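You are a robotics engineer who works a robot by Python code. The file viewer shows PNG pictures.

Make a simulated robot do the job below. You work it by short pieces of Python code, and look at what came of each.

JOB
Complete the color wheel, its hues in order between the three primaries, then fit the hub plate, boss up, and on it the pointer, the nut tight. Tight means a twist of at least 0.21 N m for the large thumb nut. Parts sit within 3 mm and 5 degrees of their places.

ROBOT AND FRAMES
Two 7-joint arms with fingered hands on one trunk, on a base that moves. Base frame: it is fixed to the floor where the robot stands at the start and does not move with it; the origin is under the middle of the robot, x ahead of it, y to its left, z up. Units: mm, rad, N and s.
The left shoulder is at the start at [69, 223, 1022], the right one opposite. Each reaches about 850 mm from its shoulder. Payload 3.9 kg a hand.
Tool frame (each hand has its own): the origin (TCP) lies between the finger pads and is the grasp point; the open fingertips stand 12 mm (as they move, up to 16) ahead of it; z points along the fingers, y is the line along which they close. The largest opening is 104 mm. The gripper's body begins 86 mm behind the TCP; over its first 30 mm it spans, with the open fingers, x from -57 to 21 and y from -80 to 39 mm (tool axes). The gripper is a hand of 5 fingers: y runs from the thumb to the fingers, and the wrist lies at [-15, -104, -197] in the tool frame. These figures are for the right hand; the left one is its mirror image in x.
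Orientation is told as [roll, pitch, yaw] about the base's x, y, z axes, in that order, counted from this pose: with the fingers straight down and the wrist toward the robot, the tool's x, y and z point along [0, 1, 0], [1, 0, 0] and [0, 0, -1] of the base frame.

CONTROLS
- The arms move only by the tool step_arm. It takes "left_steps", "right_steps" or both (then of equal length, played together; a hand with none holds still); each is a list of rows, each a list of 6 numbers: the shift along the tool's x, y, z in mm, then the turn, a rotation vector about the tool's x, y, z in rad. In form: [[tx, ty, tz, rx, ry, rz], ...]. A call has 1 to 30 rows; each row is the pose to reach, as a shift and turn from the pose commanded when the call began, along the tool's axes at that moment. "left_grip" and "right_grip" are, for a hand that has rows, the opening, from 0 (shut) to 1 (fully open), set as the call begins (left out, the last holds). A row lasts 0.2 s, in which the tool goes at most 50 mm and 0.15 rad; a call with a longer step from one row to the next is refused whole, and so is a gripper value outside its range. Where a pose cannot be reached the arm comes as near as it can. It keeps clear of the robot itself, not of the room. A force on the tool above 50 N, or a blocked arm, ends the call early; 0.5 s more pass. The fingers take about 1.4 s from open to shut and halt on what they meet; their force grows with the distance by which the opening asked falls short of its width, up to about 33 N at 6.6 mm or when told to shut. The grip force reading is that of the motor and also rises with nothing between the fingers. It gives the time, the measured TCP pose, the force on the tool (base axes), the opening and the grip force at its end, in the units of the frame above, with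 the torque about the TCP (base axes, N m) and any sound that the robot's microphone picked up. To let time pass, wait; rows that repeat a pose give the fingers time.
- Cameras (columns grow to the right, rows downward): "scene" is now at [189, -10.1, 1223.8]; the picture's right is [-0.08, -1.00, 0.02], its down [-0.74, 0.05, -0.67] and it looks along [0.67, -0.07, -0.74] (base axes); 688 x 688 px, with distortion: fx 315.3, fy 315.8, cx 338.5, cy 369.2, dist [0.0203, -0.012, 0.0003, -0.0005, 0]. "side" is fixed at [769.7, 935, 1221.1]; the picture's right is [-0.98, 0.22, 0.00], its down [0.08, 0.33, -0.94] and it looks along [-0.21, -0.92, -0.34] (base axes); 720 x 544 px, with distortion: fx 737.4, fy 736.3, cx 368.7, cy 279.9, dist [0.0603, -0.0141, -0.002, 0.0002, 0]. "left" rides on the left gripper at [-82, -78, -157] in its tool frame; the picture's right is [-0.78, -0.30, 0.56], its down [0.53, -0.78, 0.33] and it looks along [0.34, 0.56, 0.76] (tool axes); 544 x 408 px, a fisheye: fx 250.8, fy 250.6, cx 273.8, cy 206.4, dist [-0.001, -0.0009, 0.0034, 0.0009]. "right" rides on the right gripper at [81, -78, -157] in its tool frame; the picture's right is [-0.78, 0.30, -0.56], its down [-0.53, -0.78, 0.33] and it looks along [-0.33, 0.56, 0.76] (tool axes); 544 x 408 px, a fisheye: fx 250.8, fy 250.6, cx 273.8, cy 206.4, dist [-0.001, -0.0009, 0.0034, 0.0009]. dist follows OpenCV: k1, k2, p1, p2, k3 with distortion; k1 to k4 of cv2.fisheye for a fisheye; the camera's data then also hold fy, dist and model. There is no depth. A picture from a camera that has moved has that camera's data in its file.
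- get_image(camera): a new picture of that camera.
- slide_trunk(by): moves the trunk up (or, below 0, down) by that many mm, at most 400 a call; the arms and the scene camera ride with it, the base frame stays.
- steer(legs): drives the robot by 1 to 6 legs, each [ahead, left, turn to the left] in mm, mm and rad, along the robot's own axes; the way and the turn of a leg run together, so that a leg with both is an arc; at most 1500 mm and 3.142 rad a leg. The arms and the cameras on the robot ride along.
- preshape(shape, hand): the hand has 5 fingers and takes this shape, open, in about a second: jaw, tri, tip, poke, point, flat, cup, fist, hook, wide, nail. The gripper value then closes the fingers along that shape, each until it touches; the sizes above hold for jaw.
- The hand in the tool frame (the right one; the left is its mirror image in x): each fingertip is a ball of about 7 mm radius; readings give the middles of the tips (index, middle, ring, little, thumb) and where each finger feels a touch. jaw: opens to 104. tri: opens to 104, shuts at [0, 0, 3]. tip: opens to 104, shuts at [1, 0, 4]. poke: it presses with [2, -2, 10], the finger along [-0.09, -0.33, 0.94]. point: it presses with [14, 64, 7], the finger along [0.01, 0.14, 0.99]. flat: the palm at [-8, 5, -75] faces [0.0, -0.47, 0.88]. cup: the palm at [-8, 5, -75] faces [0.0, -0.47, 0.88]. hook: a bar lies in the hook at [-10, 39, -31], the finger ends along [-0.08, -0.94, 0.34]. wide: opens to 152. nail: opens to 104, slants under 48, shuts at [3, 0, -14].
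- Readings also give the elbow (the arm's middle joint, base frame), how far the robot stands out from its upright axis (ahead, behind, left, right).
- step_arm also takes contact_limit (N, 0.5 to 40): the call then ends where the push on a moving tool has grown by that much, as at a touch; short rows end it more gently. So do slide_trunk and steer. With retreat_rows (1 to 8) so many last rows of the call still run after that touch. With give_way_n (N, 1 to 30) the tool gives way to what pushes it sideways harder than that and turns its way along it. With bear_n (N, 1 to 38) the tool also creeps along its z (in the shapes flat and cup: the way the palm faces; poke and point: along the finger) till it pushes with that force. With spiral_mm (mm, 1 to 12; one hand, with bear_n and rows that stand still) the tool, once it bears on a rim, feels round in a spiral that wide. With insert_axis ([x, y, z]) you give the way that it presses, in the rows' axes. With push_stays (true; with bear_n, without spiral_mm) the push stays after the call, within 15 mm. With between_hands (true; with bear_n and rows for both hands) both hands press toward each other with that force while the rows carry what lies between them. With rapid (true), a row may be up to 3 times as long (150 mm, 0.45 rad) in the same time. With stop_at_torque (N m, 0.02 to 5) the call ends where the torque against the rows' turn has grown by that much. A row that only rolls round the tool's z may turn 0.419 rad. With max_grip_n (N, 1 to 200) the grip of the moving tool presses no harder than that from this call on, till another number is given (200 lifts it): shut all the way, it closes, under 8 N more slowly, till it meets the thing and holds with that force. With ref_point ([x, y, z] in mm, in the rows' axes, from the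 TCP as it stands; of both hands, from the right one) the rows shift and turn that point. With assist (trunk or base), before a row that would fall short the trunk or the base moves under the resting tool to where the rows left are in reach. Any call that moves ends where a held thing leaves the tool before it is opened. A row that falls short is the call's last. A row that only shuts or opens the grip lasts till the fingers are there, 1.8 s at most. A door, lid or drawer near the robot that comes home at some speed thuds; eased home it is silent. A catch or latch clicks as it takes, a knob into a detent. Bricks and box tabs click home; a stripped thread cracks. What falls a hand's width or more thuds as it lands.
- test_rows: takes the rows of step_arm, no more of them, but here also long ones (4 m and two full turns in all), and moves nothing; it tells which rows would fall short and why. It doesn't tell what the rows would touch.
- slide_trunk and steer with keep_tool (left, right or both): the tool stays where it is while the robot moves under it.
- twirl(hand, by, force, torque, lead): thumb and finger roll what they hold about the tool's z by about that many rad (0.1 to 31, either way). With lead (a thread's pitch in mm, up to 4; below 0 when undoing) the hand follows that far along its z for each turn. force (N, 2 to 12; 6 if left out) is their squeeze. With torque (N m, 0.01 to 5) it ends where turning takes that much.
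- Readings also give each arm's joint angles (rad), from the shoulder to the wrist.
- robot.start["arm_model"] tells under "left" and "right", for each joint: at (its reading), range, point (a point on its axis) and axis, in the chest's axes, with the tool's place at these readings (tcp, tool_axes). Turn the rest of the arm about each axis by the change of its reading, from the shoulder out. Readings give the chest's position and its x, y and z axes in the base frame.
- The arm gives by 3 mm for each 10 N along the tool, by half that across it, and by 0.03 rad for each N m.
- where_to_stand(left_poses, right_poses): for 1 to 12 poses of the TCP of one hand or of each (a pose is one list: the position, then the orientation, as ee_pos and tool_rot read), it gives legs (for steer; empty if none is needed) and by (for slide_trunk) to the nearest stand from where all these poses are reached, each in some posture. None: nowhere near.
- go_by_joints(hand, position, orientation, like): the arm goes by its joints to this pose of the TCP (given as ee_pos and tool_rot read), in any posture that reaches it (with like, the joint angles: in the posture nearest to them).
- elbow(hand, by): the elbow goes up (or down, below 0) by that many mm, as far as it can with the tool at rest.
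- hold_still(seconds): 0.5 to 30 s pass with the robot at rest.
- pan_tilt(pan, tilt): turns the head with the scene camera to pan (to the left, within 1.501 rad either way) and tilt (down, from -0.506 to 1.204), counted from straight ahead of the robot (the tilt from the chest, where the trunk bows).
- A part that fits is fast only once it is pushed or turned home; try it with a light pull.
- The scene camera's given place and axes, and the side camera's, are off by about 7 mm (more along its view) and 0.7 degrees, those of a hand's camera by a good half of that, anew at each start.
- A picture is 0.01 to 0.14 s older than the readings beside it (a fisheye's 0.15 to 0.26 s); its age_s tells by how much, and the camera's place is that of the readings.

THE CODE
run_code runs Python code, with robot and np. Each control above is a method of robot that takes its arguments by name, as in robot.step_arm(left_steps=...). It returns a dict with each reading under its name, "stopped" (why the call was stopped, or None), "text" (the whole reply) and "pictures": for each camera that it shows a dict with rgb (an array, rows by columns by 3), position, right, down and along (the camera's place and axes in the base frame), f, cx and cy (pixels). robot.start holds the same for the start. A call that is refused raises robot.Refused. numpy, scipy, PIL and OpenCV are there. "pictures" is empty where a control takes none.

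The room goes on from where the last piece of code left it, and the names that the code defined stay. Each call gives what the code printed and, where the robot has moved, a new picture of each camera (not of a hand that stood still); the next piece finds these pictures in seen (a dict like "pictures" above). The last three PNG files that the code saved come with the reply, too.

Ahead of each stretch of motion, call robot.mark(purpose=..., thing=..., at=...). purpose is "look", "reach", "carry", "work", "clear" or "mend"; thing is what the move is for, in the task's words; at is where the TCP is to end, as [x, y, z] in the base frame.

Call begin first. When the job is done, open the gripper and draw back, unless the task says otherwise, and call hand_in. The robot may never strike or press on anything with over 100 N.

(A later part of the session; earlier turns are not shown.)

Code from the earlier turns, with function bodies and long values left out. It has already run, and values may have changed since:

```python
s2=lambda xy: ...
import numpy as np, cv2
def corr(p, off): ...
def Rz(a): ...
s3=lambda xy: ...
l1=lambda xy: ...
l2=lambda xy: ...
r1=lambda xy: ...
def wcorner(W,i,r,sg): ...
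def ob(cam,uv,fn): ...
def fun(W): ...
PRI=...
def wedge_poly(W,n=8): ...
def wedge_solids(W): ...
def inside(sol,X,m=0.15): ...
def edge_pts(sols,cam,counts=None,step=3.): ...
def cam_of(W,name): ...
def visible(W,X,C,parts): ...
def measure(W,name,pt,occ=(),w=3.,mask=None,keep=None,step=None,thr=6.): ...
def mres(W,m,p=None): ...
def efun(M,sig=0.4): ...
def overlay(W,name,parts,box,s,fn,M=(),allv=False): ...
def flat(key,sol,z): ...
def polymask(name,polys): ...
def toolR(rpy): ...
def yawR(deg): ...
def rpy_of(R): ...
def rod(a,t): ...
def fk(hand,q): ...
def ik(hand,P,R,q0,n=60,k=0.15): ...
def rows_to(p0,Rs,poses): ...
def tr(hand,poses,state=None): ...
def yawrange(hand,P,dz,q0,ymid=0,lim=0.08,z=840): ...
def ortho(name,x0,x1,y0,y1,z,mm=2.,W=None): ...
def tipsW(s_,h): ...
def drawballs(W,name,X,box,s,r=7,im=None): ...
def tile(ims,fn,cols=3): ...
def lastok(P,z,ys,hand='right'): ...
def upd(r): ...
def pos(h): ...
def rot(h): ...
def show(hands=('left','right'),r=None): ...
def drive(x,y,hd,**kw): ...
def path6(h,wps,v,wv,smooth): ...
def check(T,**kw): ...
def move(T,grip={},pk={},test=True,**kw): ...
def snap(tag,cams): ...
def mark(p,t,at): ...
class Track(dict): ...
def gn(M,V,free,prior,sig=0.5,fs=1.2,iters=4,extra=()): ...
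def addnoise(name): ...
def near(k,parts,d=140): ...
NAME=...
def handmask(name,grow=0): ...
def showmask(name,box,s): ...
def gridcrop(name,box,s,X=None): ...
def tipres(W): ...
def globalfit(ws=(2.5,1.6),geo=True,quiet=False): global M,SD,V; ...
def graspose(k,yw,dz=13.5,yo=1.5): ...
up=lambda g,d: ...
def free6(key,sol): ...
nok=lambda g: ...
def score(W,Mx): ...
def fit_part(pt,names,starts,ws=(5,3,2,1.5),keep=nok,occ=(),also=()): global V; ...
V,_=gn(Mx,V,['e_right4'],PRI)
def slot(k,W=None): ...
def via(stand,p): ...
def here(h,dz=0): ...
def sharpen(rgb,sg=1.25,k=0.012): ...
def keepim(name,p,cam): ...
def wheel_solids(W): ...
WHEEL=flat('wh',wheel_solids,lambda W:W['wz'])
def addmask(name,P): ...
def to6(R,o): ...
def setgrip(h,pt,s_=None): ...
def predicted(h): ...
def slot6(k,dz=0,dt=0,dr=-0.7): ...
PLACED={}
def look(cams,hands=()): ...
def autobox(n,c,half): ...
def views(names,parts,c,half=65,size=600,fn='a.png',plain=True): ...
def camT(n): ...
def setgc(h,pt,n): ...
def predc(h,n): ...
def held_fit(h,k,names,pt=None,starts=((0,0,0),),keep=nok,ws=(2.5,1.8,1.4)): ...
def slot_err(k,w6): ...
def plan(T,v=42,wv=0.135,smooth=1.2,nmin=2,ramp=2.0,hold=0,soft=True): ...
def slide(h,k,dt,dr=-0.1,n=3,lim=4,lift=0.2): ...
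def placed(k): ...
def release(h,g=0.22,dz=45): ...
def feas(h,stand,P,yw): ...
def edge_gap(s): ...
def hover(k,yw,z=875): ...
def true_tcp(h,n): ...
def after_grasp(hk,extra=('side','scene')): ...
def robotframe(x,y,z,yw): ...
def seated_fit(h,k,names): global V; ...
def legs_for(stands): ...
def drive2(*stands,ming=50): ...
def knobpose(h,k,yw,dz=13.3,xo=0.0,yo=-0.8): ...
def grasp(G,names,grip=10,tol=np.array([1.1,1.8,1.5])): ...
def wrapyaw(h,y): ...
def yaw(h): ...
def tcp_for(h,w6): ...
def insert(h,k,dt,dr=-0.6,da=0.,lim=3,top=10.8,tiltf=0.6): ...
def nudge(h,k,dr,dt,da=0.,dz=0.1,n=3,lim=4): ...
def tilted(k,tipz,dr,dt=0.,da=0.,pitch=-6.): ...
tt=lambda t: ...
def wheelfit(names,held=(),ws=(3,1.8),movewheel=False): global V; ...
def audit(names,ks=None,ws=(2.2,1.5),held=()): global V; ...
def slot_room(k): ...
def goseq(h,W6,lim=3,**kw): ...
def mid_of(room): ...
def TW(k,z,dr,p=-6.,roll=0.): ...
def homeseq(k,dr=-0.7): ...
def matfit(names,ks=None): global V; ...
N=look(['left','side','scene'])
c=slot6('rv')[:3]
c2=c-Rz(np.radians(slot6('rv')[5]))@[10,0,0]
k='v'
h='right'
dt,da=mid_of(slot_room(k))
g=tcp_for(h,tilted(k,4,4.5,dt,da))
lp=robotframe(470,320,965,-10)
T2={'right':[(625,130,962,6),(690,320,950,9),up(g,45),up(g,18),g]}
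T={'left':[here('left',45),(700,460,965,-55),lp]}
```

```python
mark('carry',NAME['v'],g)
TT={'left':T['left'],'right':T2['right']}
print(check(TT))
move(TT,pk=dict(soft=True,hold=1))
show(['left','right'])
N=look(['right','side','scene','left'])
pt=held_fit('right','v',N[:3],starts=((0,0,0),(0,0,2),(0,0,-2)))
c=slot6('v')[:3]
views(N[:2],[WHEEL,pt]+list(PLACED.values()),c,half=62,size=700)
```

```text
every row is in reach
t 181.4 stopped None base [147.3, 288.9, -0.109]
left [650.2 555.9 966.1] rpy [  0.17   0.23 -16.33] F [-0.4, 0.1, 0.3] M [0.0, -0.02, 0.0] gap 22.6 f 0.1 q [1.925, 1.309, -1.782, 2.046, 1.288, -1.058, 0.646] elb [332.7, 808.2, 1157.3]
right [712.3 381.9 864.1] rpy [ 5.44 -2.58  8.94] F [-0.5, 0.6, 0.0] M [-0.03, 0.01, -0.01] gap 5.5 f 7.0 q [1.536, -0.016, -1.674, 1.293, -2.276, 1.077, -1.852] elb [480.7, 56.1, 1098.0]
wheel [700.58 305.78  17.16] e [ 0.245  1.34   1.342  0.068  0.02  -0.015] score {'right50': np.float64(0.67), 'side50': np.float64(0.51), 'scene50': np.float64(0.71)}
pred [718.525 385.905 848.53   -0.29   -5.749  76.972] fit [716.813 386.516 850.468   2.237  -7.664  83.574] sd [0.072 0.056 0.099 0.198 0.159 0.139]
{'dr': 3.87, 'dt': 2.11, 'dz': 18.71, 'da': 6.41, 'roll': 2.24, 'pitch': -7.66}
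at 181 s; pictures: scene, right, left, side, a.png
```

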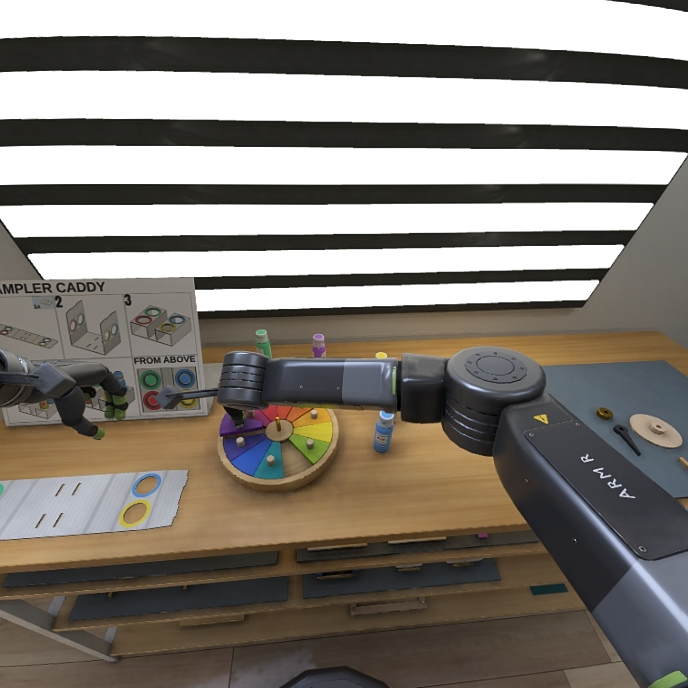

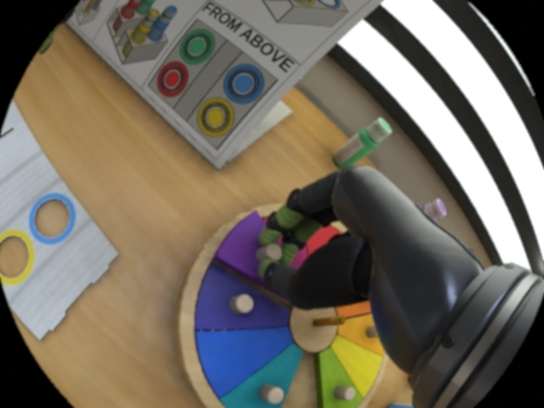

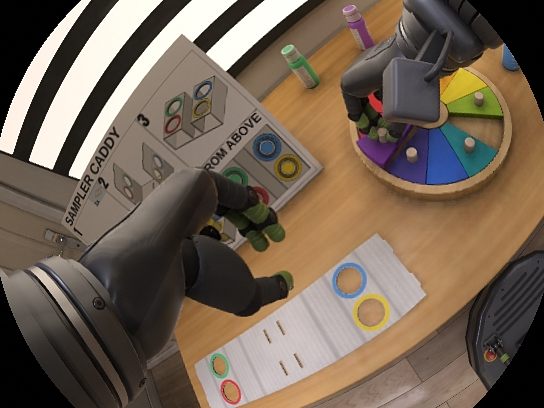

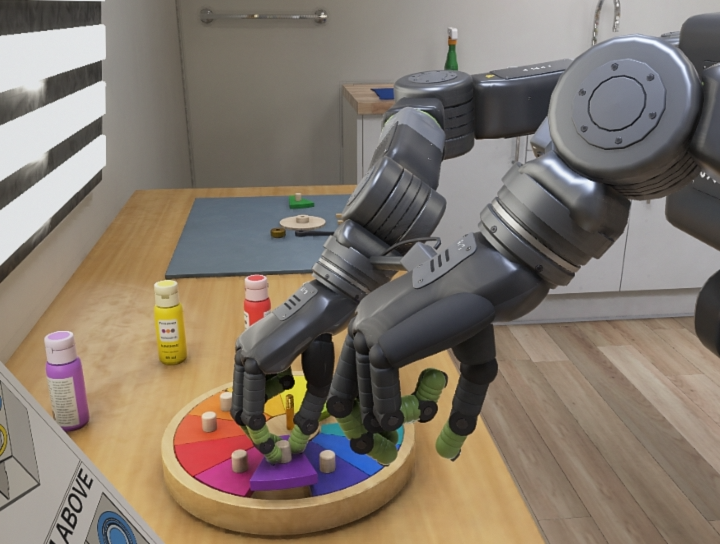

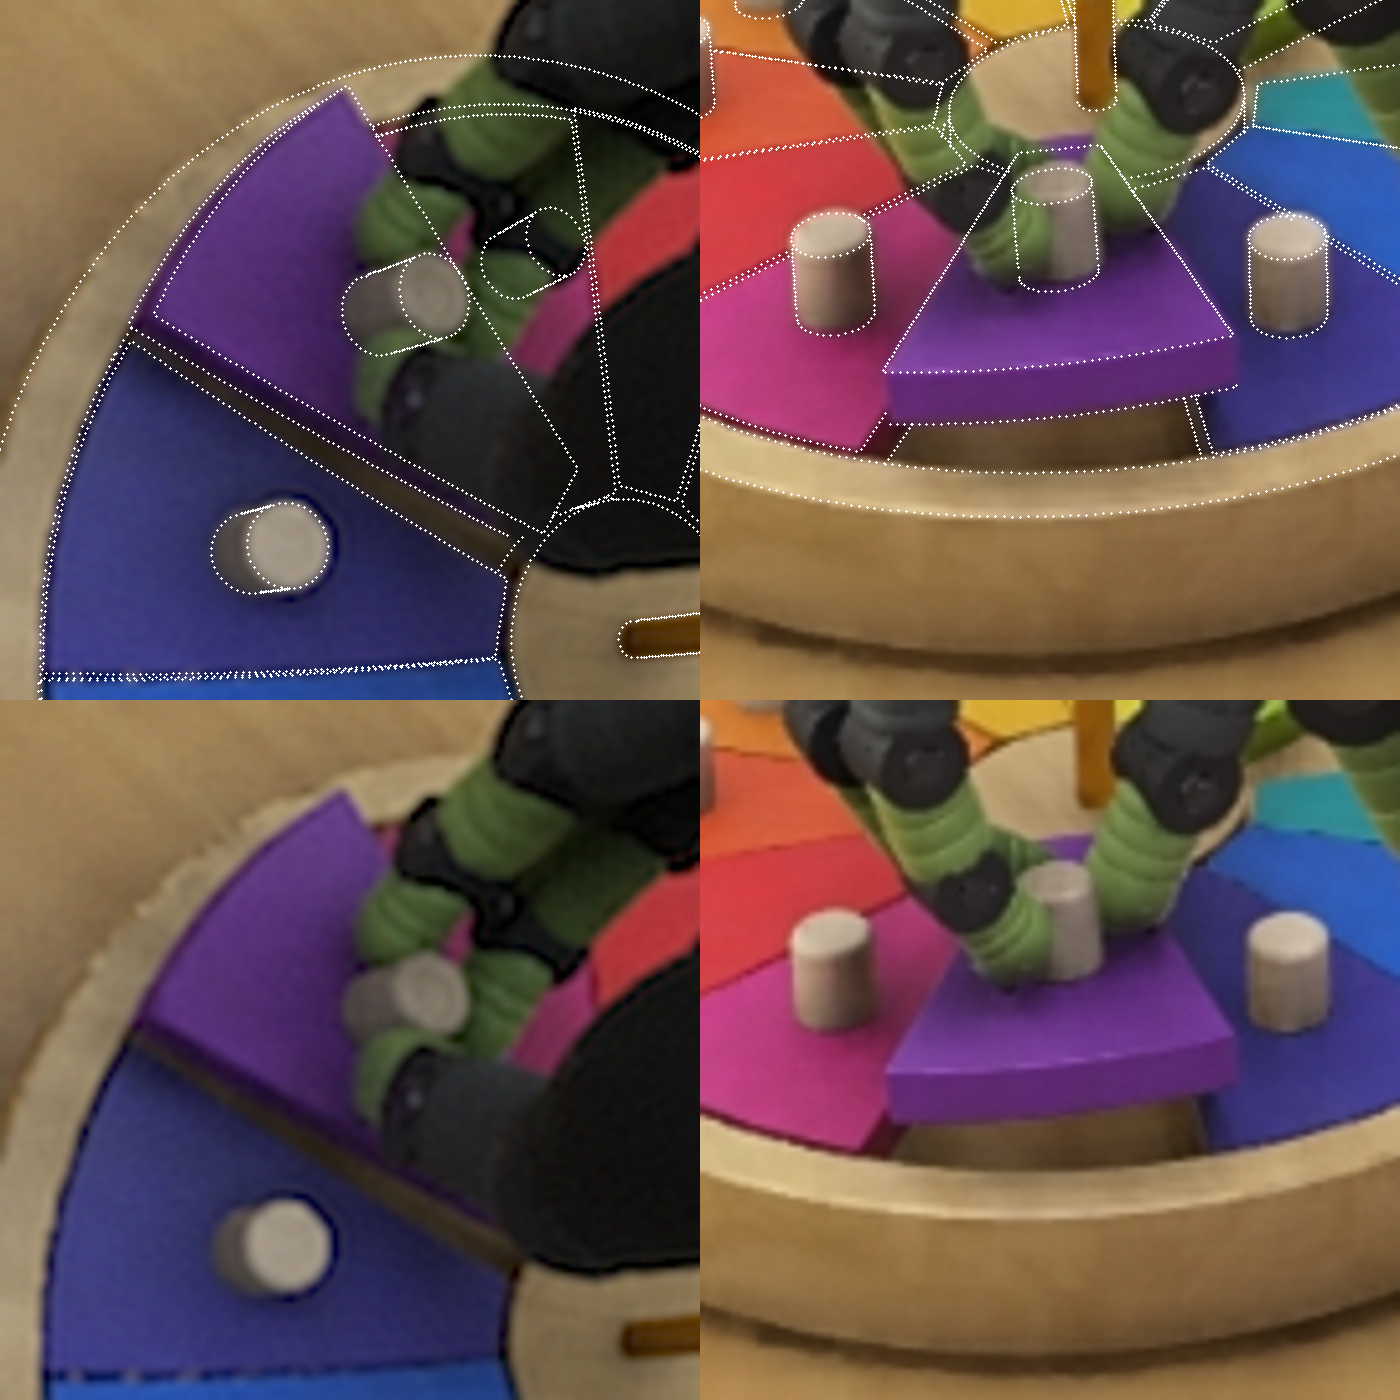

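```python
b=V['h_v'].copy()
wheelfit(['left50'],[pt],ws=(4,2.5,1.6)); print(V['e_left50'])
res=[]
for p in(-3.5,-5,-6.5):
  for a in(80,82,84):
    s=np.array([717.3,385.5,849.6,1,p,a]); V['h_v']=s.copy(); PRI['h_v']=(s,np.array([3,3,2,2,2,5]))
    sc_,sd_,Mx=fit_part(pt,['right50','side50','left50'],[s],ws=(3,2.2,1.6,1.3),occ=[WHEEL]+list(PLACED.values()),keep=nok)
    res.append((sc_,V['h_v'].copy())); print(p,a,round(sc_,3),V['h_v'],{m['name']:round(score(V,[m]),2) for m in Mx})
V['h_v']=max(res,key=lambda r:r[0])[1]
views(['right50','side50','left50'],[WHEEL,pt]+list(PLACED.values()),c+[0,0,12],half=55,size=620)
```

```text
(pt, names, starts, ws=(5, 3, 2, 1.5), keep=<function <lambda> at 0x7f6641263b00>, occ=(), also=())
[-0.12  -0.416 -0.313 -0.019 -0.012 -0.134]
-3.5 80 0.639 [716.274 386.684 851.409   2.629  -6.103  83.263] {'right50': np.float64(0.69), 'side50': np.float64(0.64), 'left50': np.float64(0.59)}
-3.5 82 0.639 [716.288 386.679 851.402   2.61   -6.108  83.301] {'right50': np.float64(0.69), 'side50': np.float64(0.64), 'left50': np.float64(0.59)}
-3.5 84 0.638 [716.303 386.674 851.379   2.594  -6.15   83.336] {'right50': np.float64(0.69), 'side50': np.float64(0.64), 'left50': np.float64(0.59)}
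-5 80 0.639 [716.275 386.684 851.404   2.627  -6.115  83.265] {'right50': np.float64(0.69), 'side50': np.float64(0.64), 'left50': np.float64(0.59)}
-5 82 0.638 [716.303 386.674 851.375   2.595  -6.16   83.335] {'right50': np.float64(0.69), 'side50': np.float64(0.64), 'left50': np.float64(0.59)}
-5 84 0.638 [716.304 386.674 851.369   2.597  -6.173  83.336] {'right50': np.float64(0.69), 'side50': np.float64(0.64), 'left50': np.float64(0.59)}
-6.5 80 0.638 [716.309 386.672 851.354   2.592  -6.203  83.342] {'right50': np.float64(0.69), 'side50': np.float64(0.64), 'left50': np.float64(0.59)}
-6.5 82 0.638 [716.31  386.671 851.353   2.592  -6.204  83.346] {'right50': np.float64(0.69), 'side50': np.float64(0.64), 'left50': np.float64(0.59)}
-6.5 84 0.632 [716.371 386.647 851.15    2.585  -6.59   83.44 ] {'right50': np.float64(0.69), 'side50': np.float64(0.62), 'left50': np.float64(0.59)}
at 181 s; pictures: a.png
```

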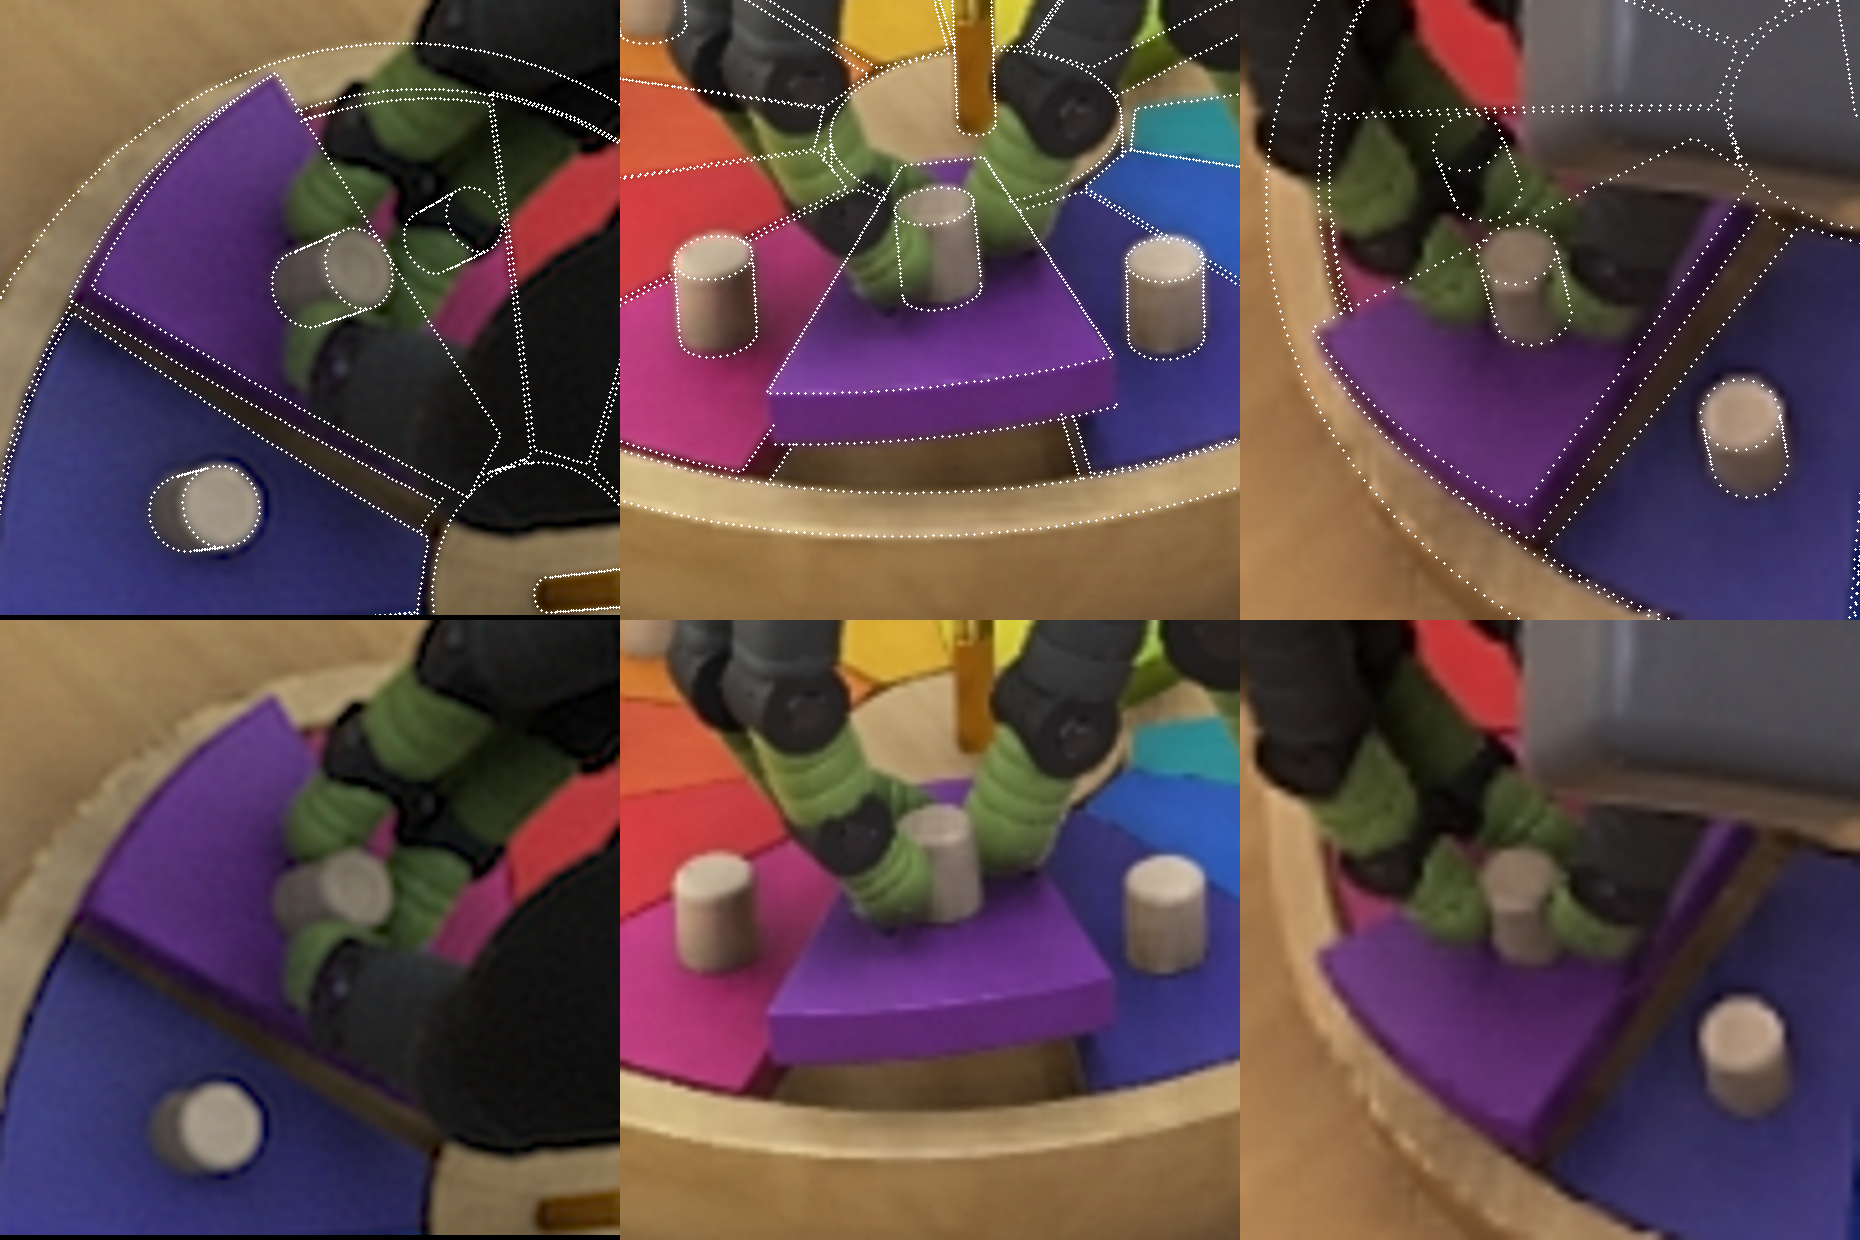

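```python
setgrip('right',pt); setgc('right',pt,'right50')
audit(['side50','left50','right50'],['bv','rv'],held=[pt]); room=slot_room('v'); print(room); dt,da=mid_of(room); print(dt,da)
print(slot_err('v',V['h_v']))
W6=[TW('v',z,4.8) for z in(3.5,2.2,1.5,-1,-3.5,-5.3,-5.6)]
print(tcp_for('right',W6[0]),tcp_for('right',W6[-1]))
mark('carry',NAME['v'],tcp_for('right',homeseq('v')[-1]))
r=goseq('right',W6)
N=look(['right','side','left'])
pt=held_fit('right','v',N,starts=((0,0,0),(0,0,2),(0,0,-2)))
views(N,[WHEEL,pt]+list(PLACED.values()),c+[0,0,6],half=55,size=620)
```

```text
bv {'dr': -0.29, 'dt': 0.44, 'dz': 0.0, 'da': -0.21, 'roll': 0.0, 'pitch': 0.0}
rv {'dr': -2.31, 'dt': -0.7, 'dz': 0.0, 'da': -0.54, 'roll': 0.0, 'pitch': 0.0}
[[ 0.436  1.401]
 [-0.107  1.639]]
0.0931868459858396 -0.40442042260861877
{'dr': 3.92, 'dt': 2.68, 'dz': 19.64, 'da': 6.11, 'roll': 2.63, 'pitch': -6.11}
[713.655 381.66  861.841   4.623  -5.072   2.346] [713.655 381.66  852.741   4.623  -5.072   2.346]
t 183.0 stopped None base [147.3, 288.9, -0.109]
right [713.8 382.7 854. ] rpy [ 4.7  -4.76  2.41] F [1.1, -0.3, -0.5] M [-0.02, -0.01, 0.0] gap 5.5 f 7.2 q [1.48, -0.051, -1.648, 1.285, -2.416, 1.178, -1.731] elb [481.2, 66.6, 1073.9]
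wheel [700.58 305.78  17.16] e [ 0.945  0.785  2.083  0.193  0.015 -0.047] score {'right51': np.float64(0.68), 'side51': np.float64(0.68), 'left51': np.float64(0.35)}
pred [719.395 385.804 840.629   0.079  -5.985  76.916] fit [720.212 385.526 839.053  -0.009  -5.694  77.004] sd [0.064 0.057 0.088 0.18  0.142 0.136]
{'dr': 3.66, 'dt': -1.42, 'dz': 7.29, 'da': -0.16, 'roll': -0.01, 'pitch': -5.69}
at 183 s; pictures: scene, right, side, a.png
```

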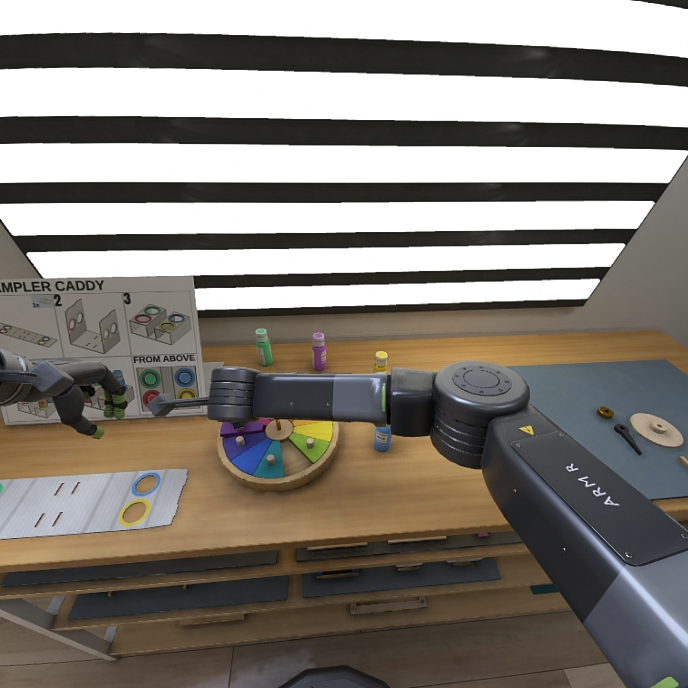

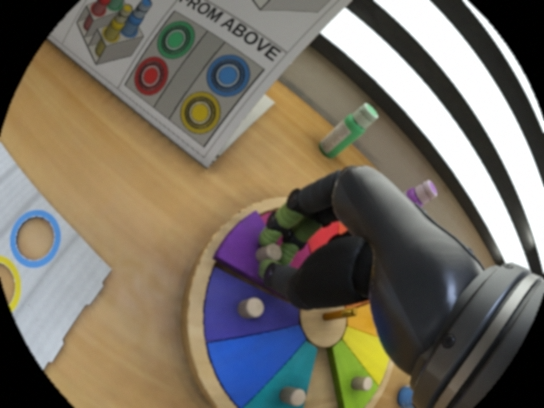

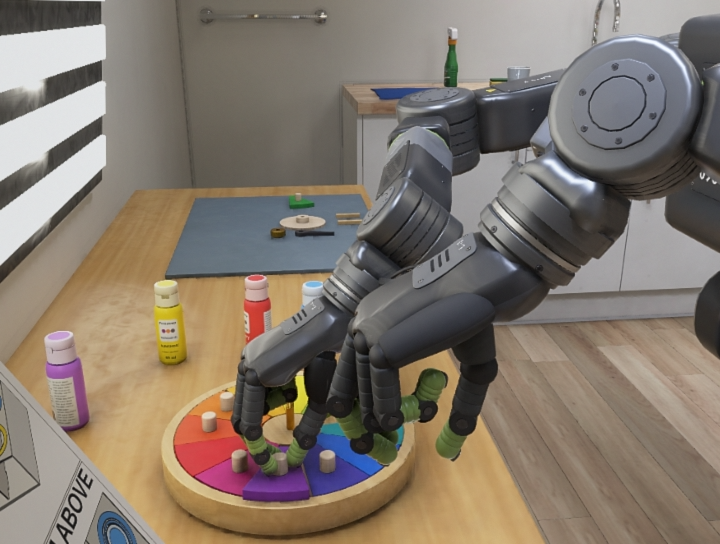

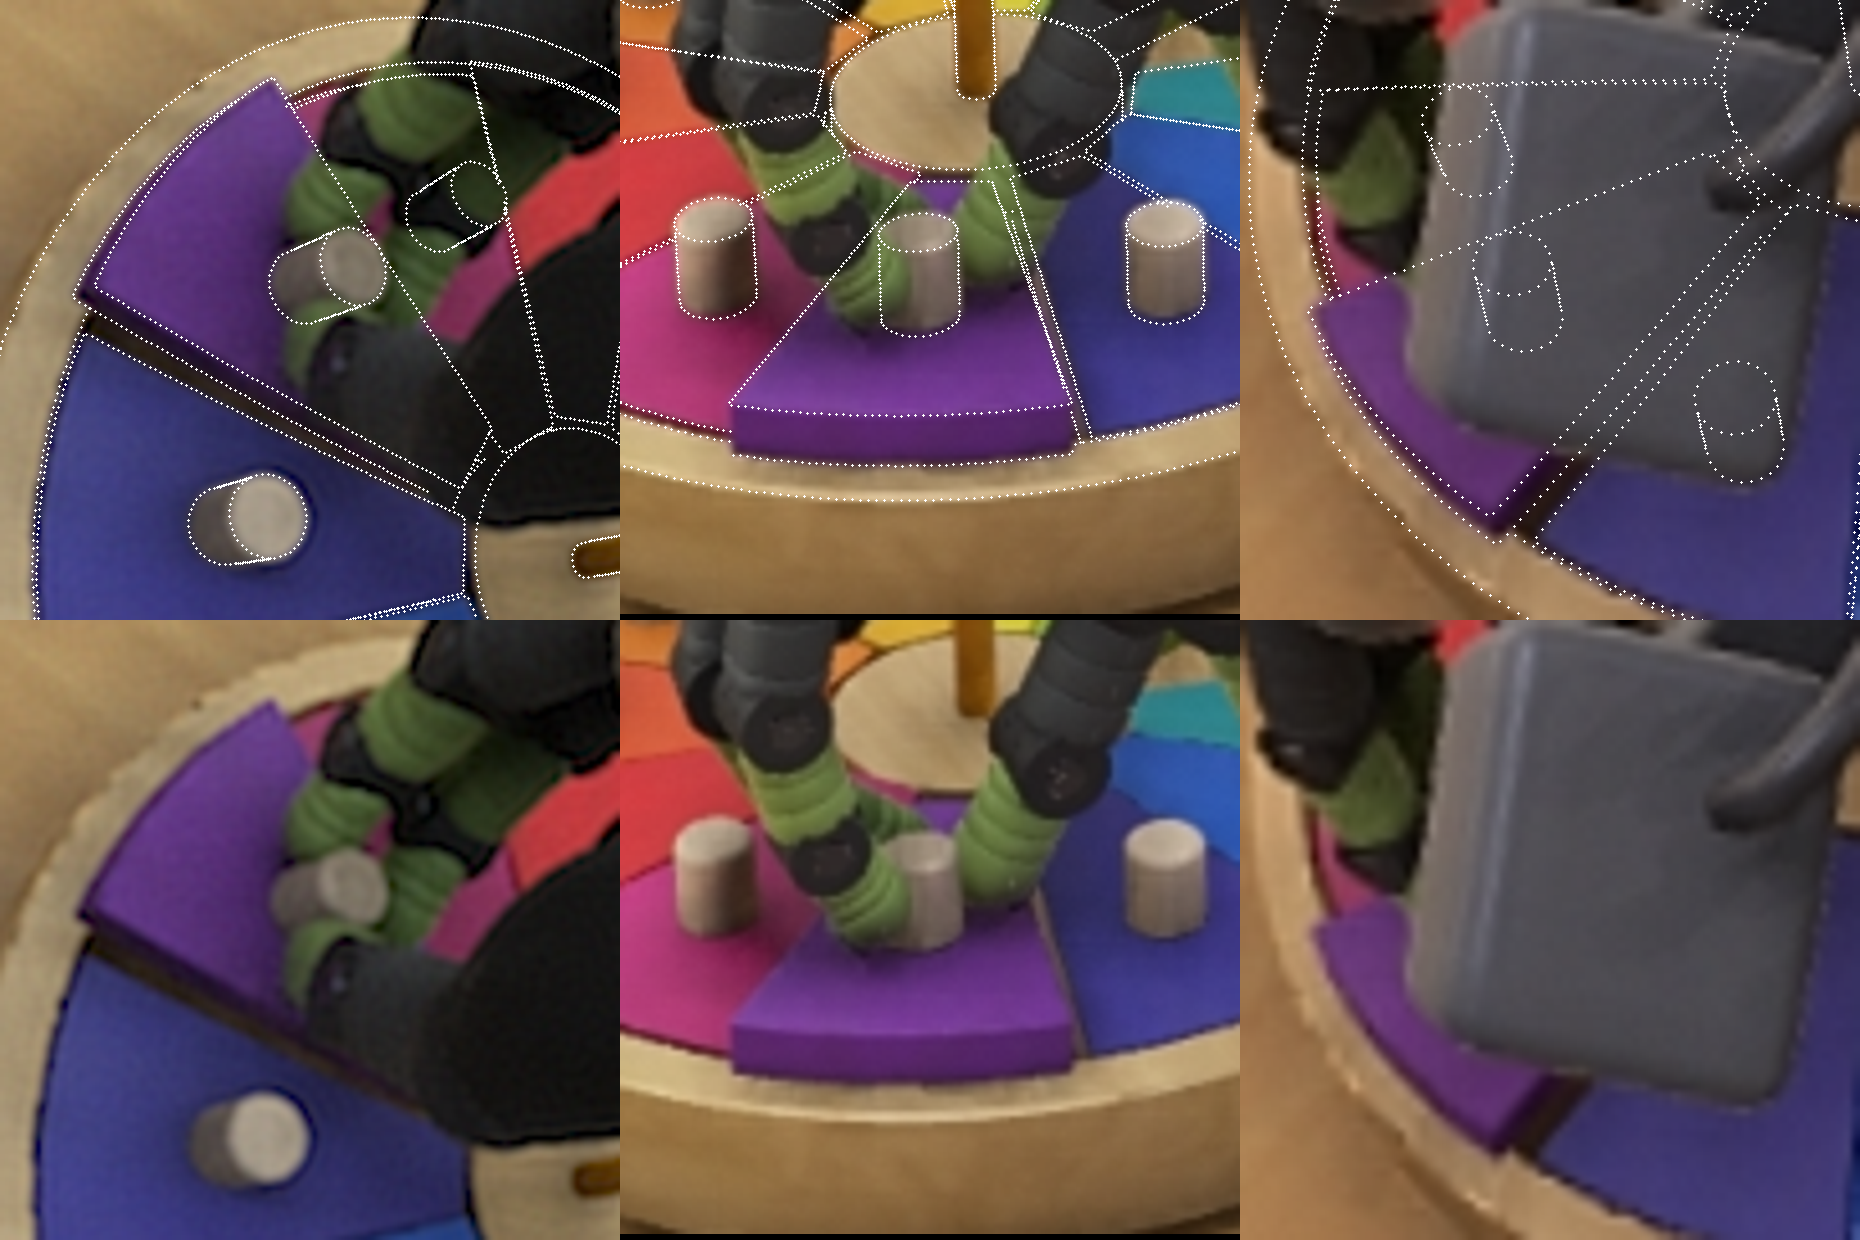

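```python
dt,da=0.2,-0.2
r=goseq('right',homeseq('v'),lim=4)
N=look(['right','side','left'])
pt=held_fit('right','v',N[:2],starts=((0,0,0),(0,0,2),(0,0,-2)))
views(N,[WHEEL,pt]+list(PLACED.values()),c+[0,0,3],half=55,size=620)
```

```text
t 185.1 stopped stopped in row 8 (right hand): the force on the tool changed by as much as was asked; the commanded pose now lies on the row's line, as far along as the tool got base [147.3, 288.9, -0.109]
right [712.9 379.4 849. ] rpy [ 0.97 -3.72  2.64] F [-0.5, -1.6, 0.7] M [0.02, 0.02, -0.02] gap 6.8 f 9.8 q [1.496, -0.079, -1.665, 1.257, -2.388, 1.218, -1.766] elb [479.9, 76.8, 1082.9]
wheel [700.58 305.78  17.16] e [0.029 0.181 2.647 0.186 0.101 0.088] score {'right52': np.float64(0.74), 'side52': np.float64(0.57)}
pred [718.268 381.349 835.51   -0.069  -1.986  76.953] fit [717.505 382.453 838.454  -0.528  -4.901  77.925] sd [0.061 0.068 0.099 0.229 0.149 0.134]
{'dr': 0.07, 'dt': 0.54, 'dz': 6.69, 'da': 0.76, 'roll': -0.53, 'pitch': -4.9}
at 185 s; pictures: scene, right, side, a.png
```

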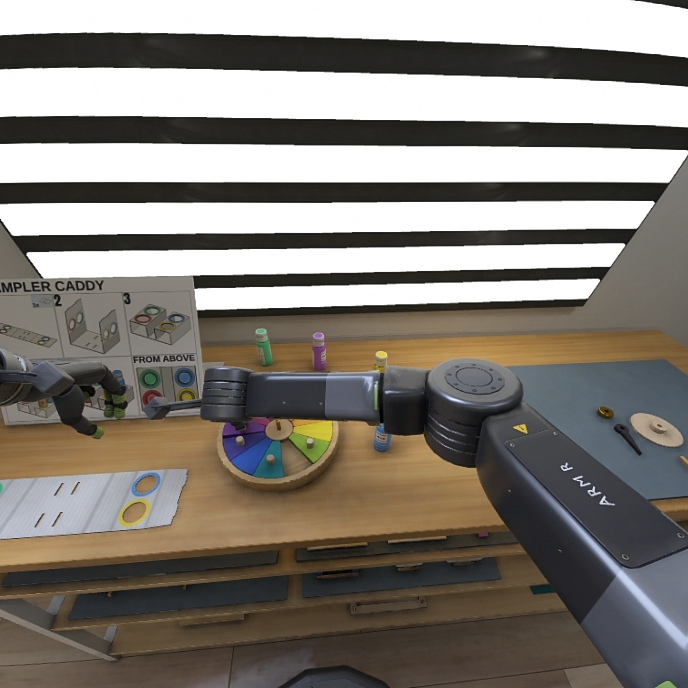

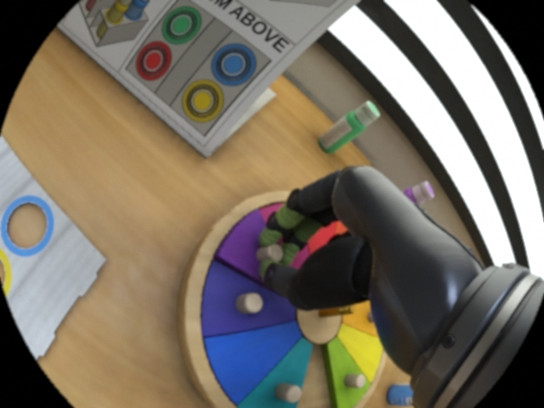

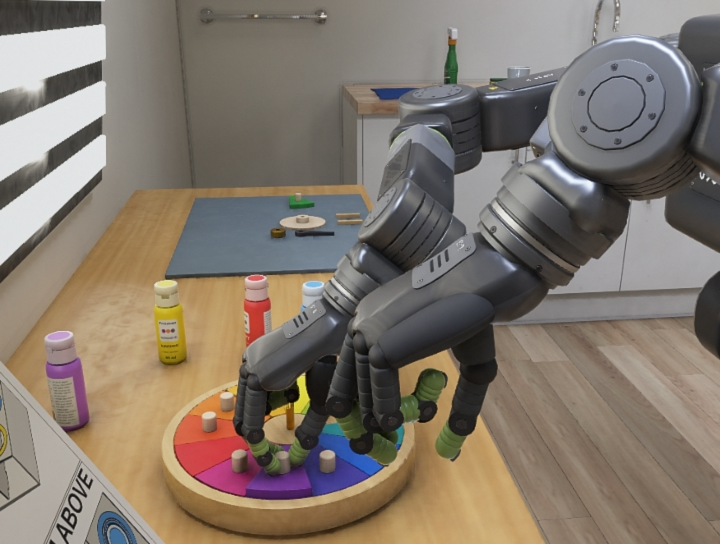

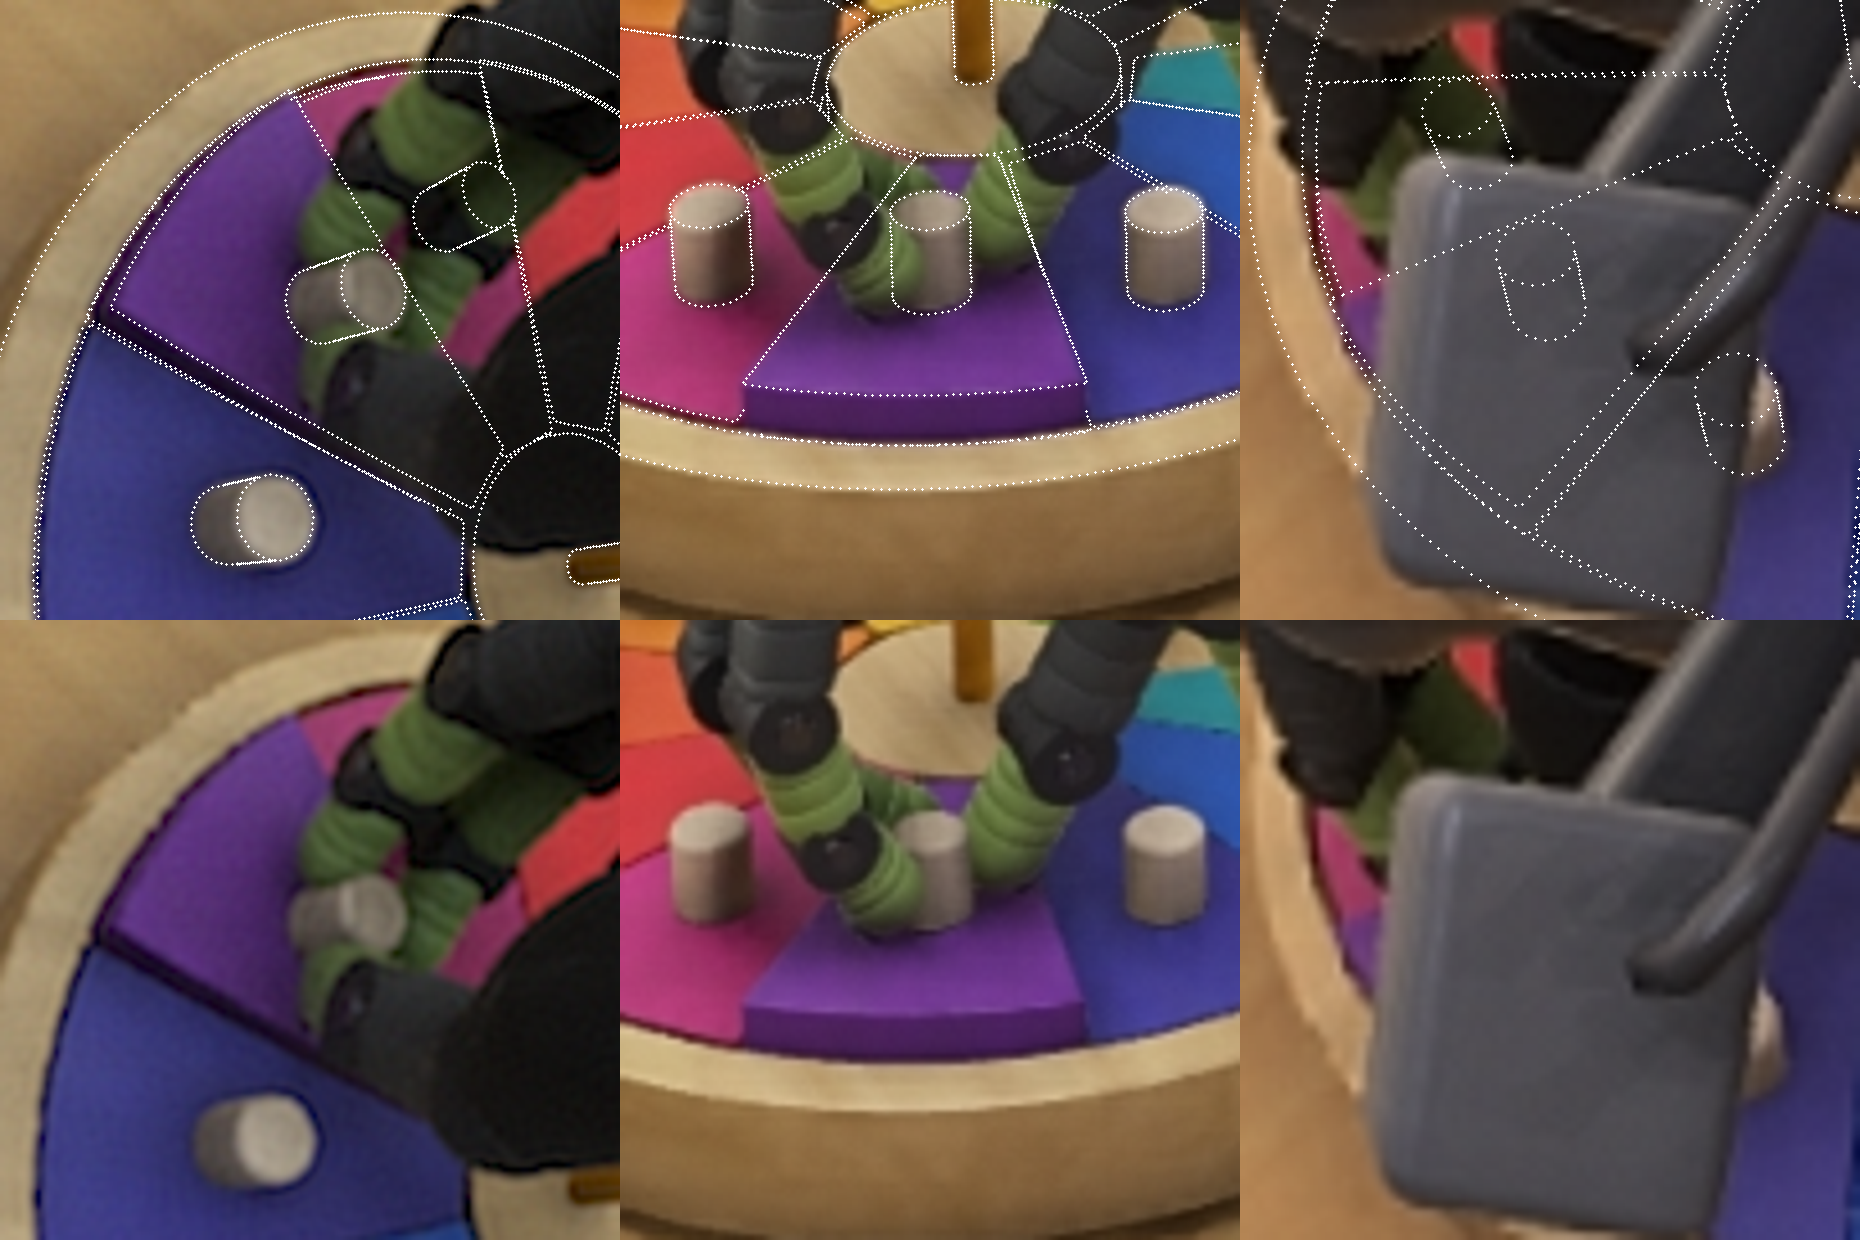

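```python
w0=V['h_v'].copy()
def WV(ddr,ddz,dp,ddt=0):
    w=w0.copy(); w[:3]+=Rz(np.radians(slot6('v')[5]))@[ddr,ddt,ddz]; w[4]+=dp; return w
W6=[WV(-0.9,0.3,0,-0.2),WV(-1.6,0,0,-0.3),WV(-1.6,-1,0.4,-0.3),WV(-1.4,-2.4,1.2,-0.3),WV(-1.2,-3.8,2.1,-0.3),WV(-1.1,-5.2,2.9,-0.3),WV(-1.1,-6.8,3.0,-0.3)]
mark('carry',NAME['v'],tcp_for('right',W6[-1]))
r=goseq('right',W6,lim=4)
N=look(['right','side','left'])
V['h_v']=predc('right',N[0])
pt=held_fit('right','v',N[:2],starts=((0,0,0),(0,0,2),(0,0,-2)))
views(N[:2],[WHEEL,pt]+list(PLACED.values()),c+[0,0,3],half=55,size=700)
```

```text
t 187.0 stopped None base [147.3, 288.9, -0.109]
right [712.3 378.7 844. ] rpy [-1.89 -3.32  2.92] F [0.0, 2.6, 2.5] M [0.04, -0.05, 0.01] gap 4.6 f 9.3 q [1.499, -0.106, -1.684, 1.22, -2.377, 1.241, -1.794] elb [478.0, 84.2, 1084.1]
wheel [700.58 305.78  17.16] e [-0.514  0.178  2.584  0.24   0.041  0.06 ] score {'right53': np.float64(0.74), 'side53': np.float64(0.59)}
pred [717.564 380.824 833.302  -0.726  -2.061  77.948] fit [717.916 380.77  832.697  -0.153  -0.16   77.261] sd [0.068 0.07  0.106 0.242 0.161 0.142]
{'dr': -1.48, 'dt': -0.24, 'dz': 0.94, 'da': 0.1, 'roll': -0.15, 'pitch': -0.16}
at 187 s; pictures: scene, right, side, a.png
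```

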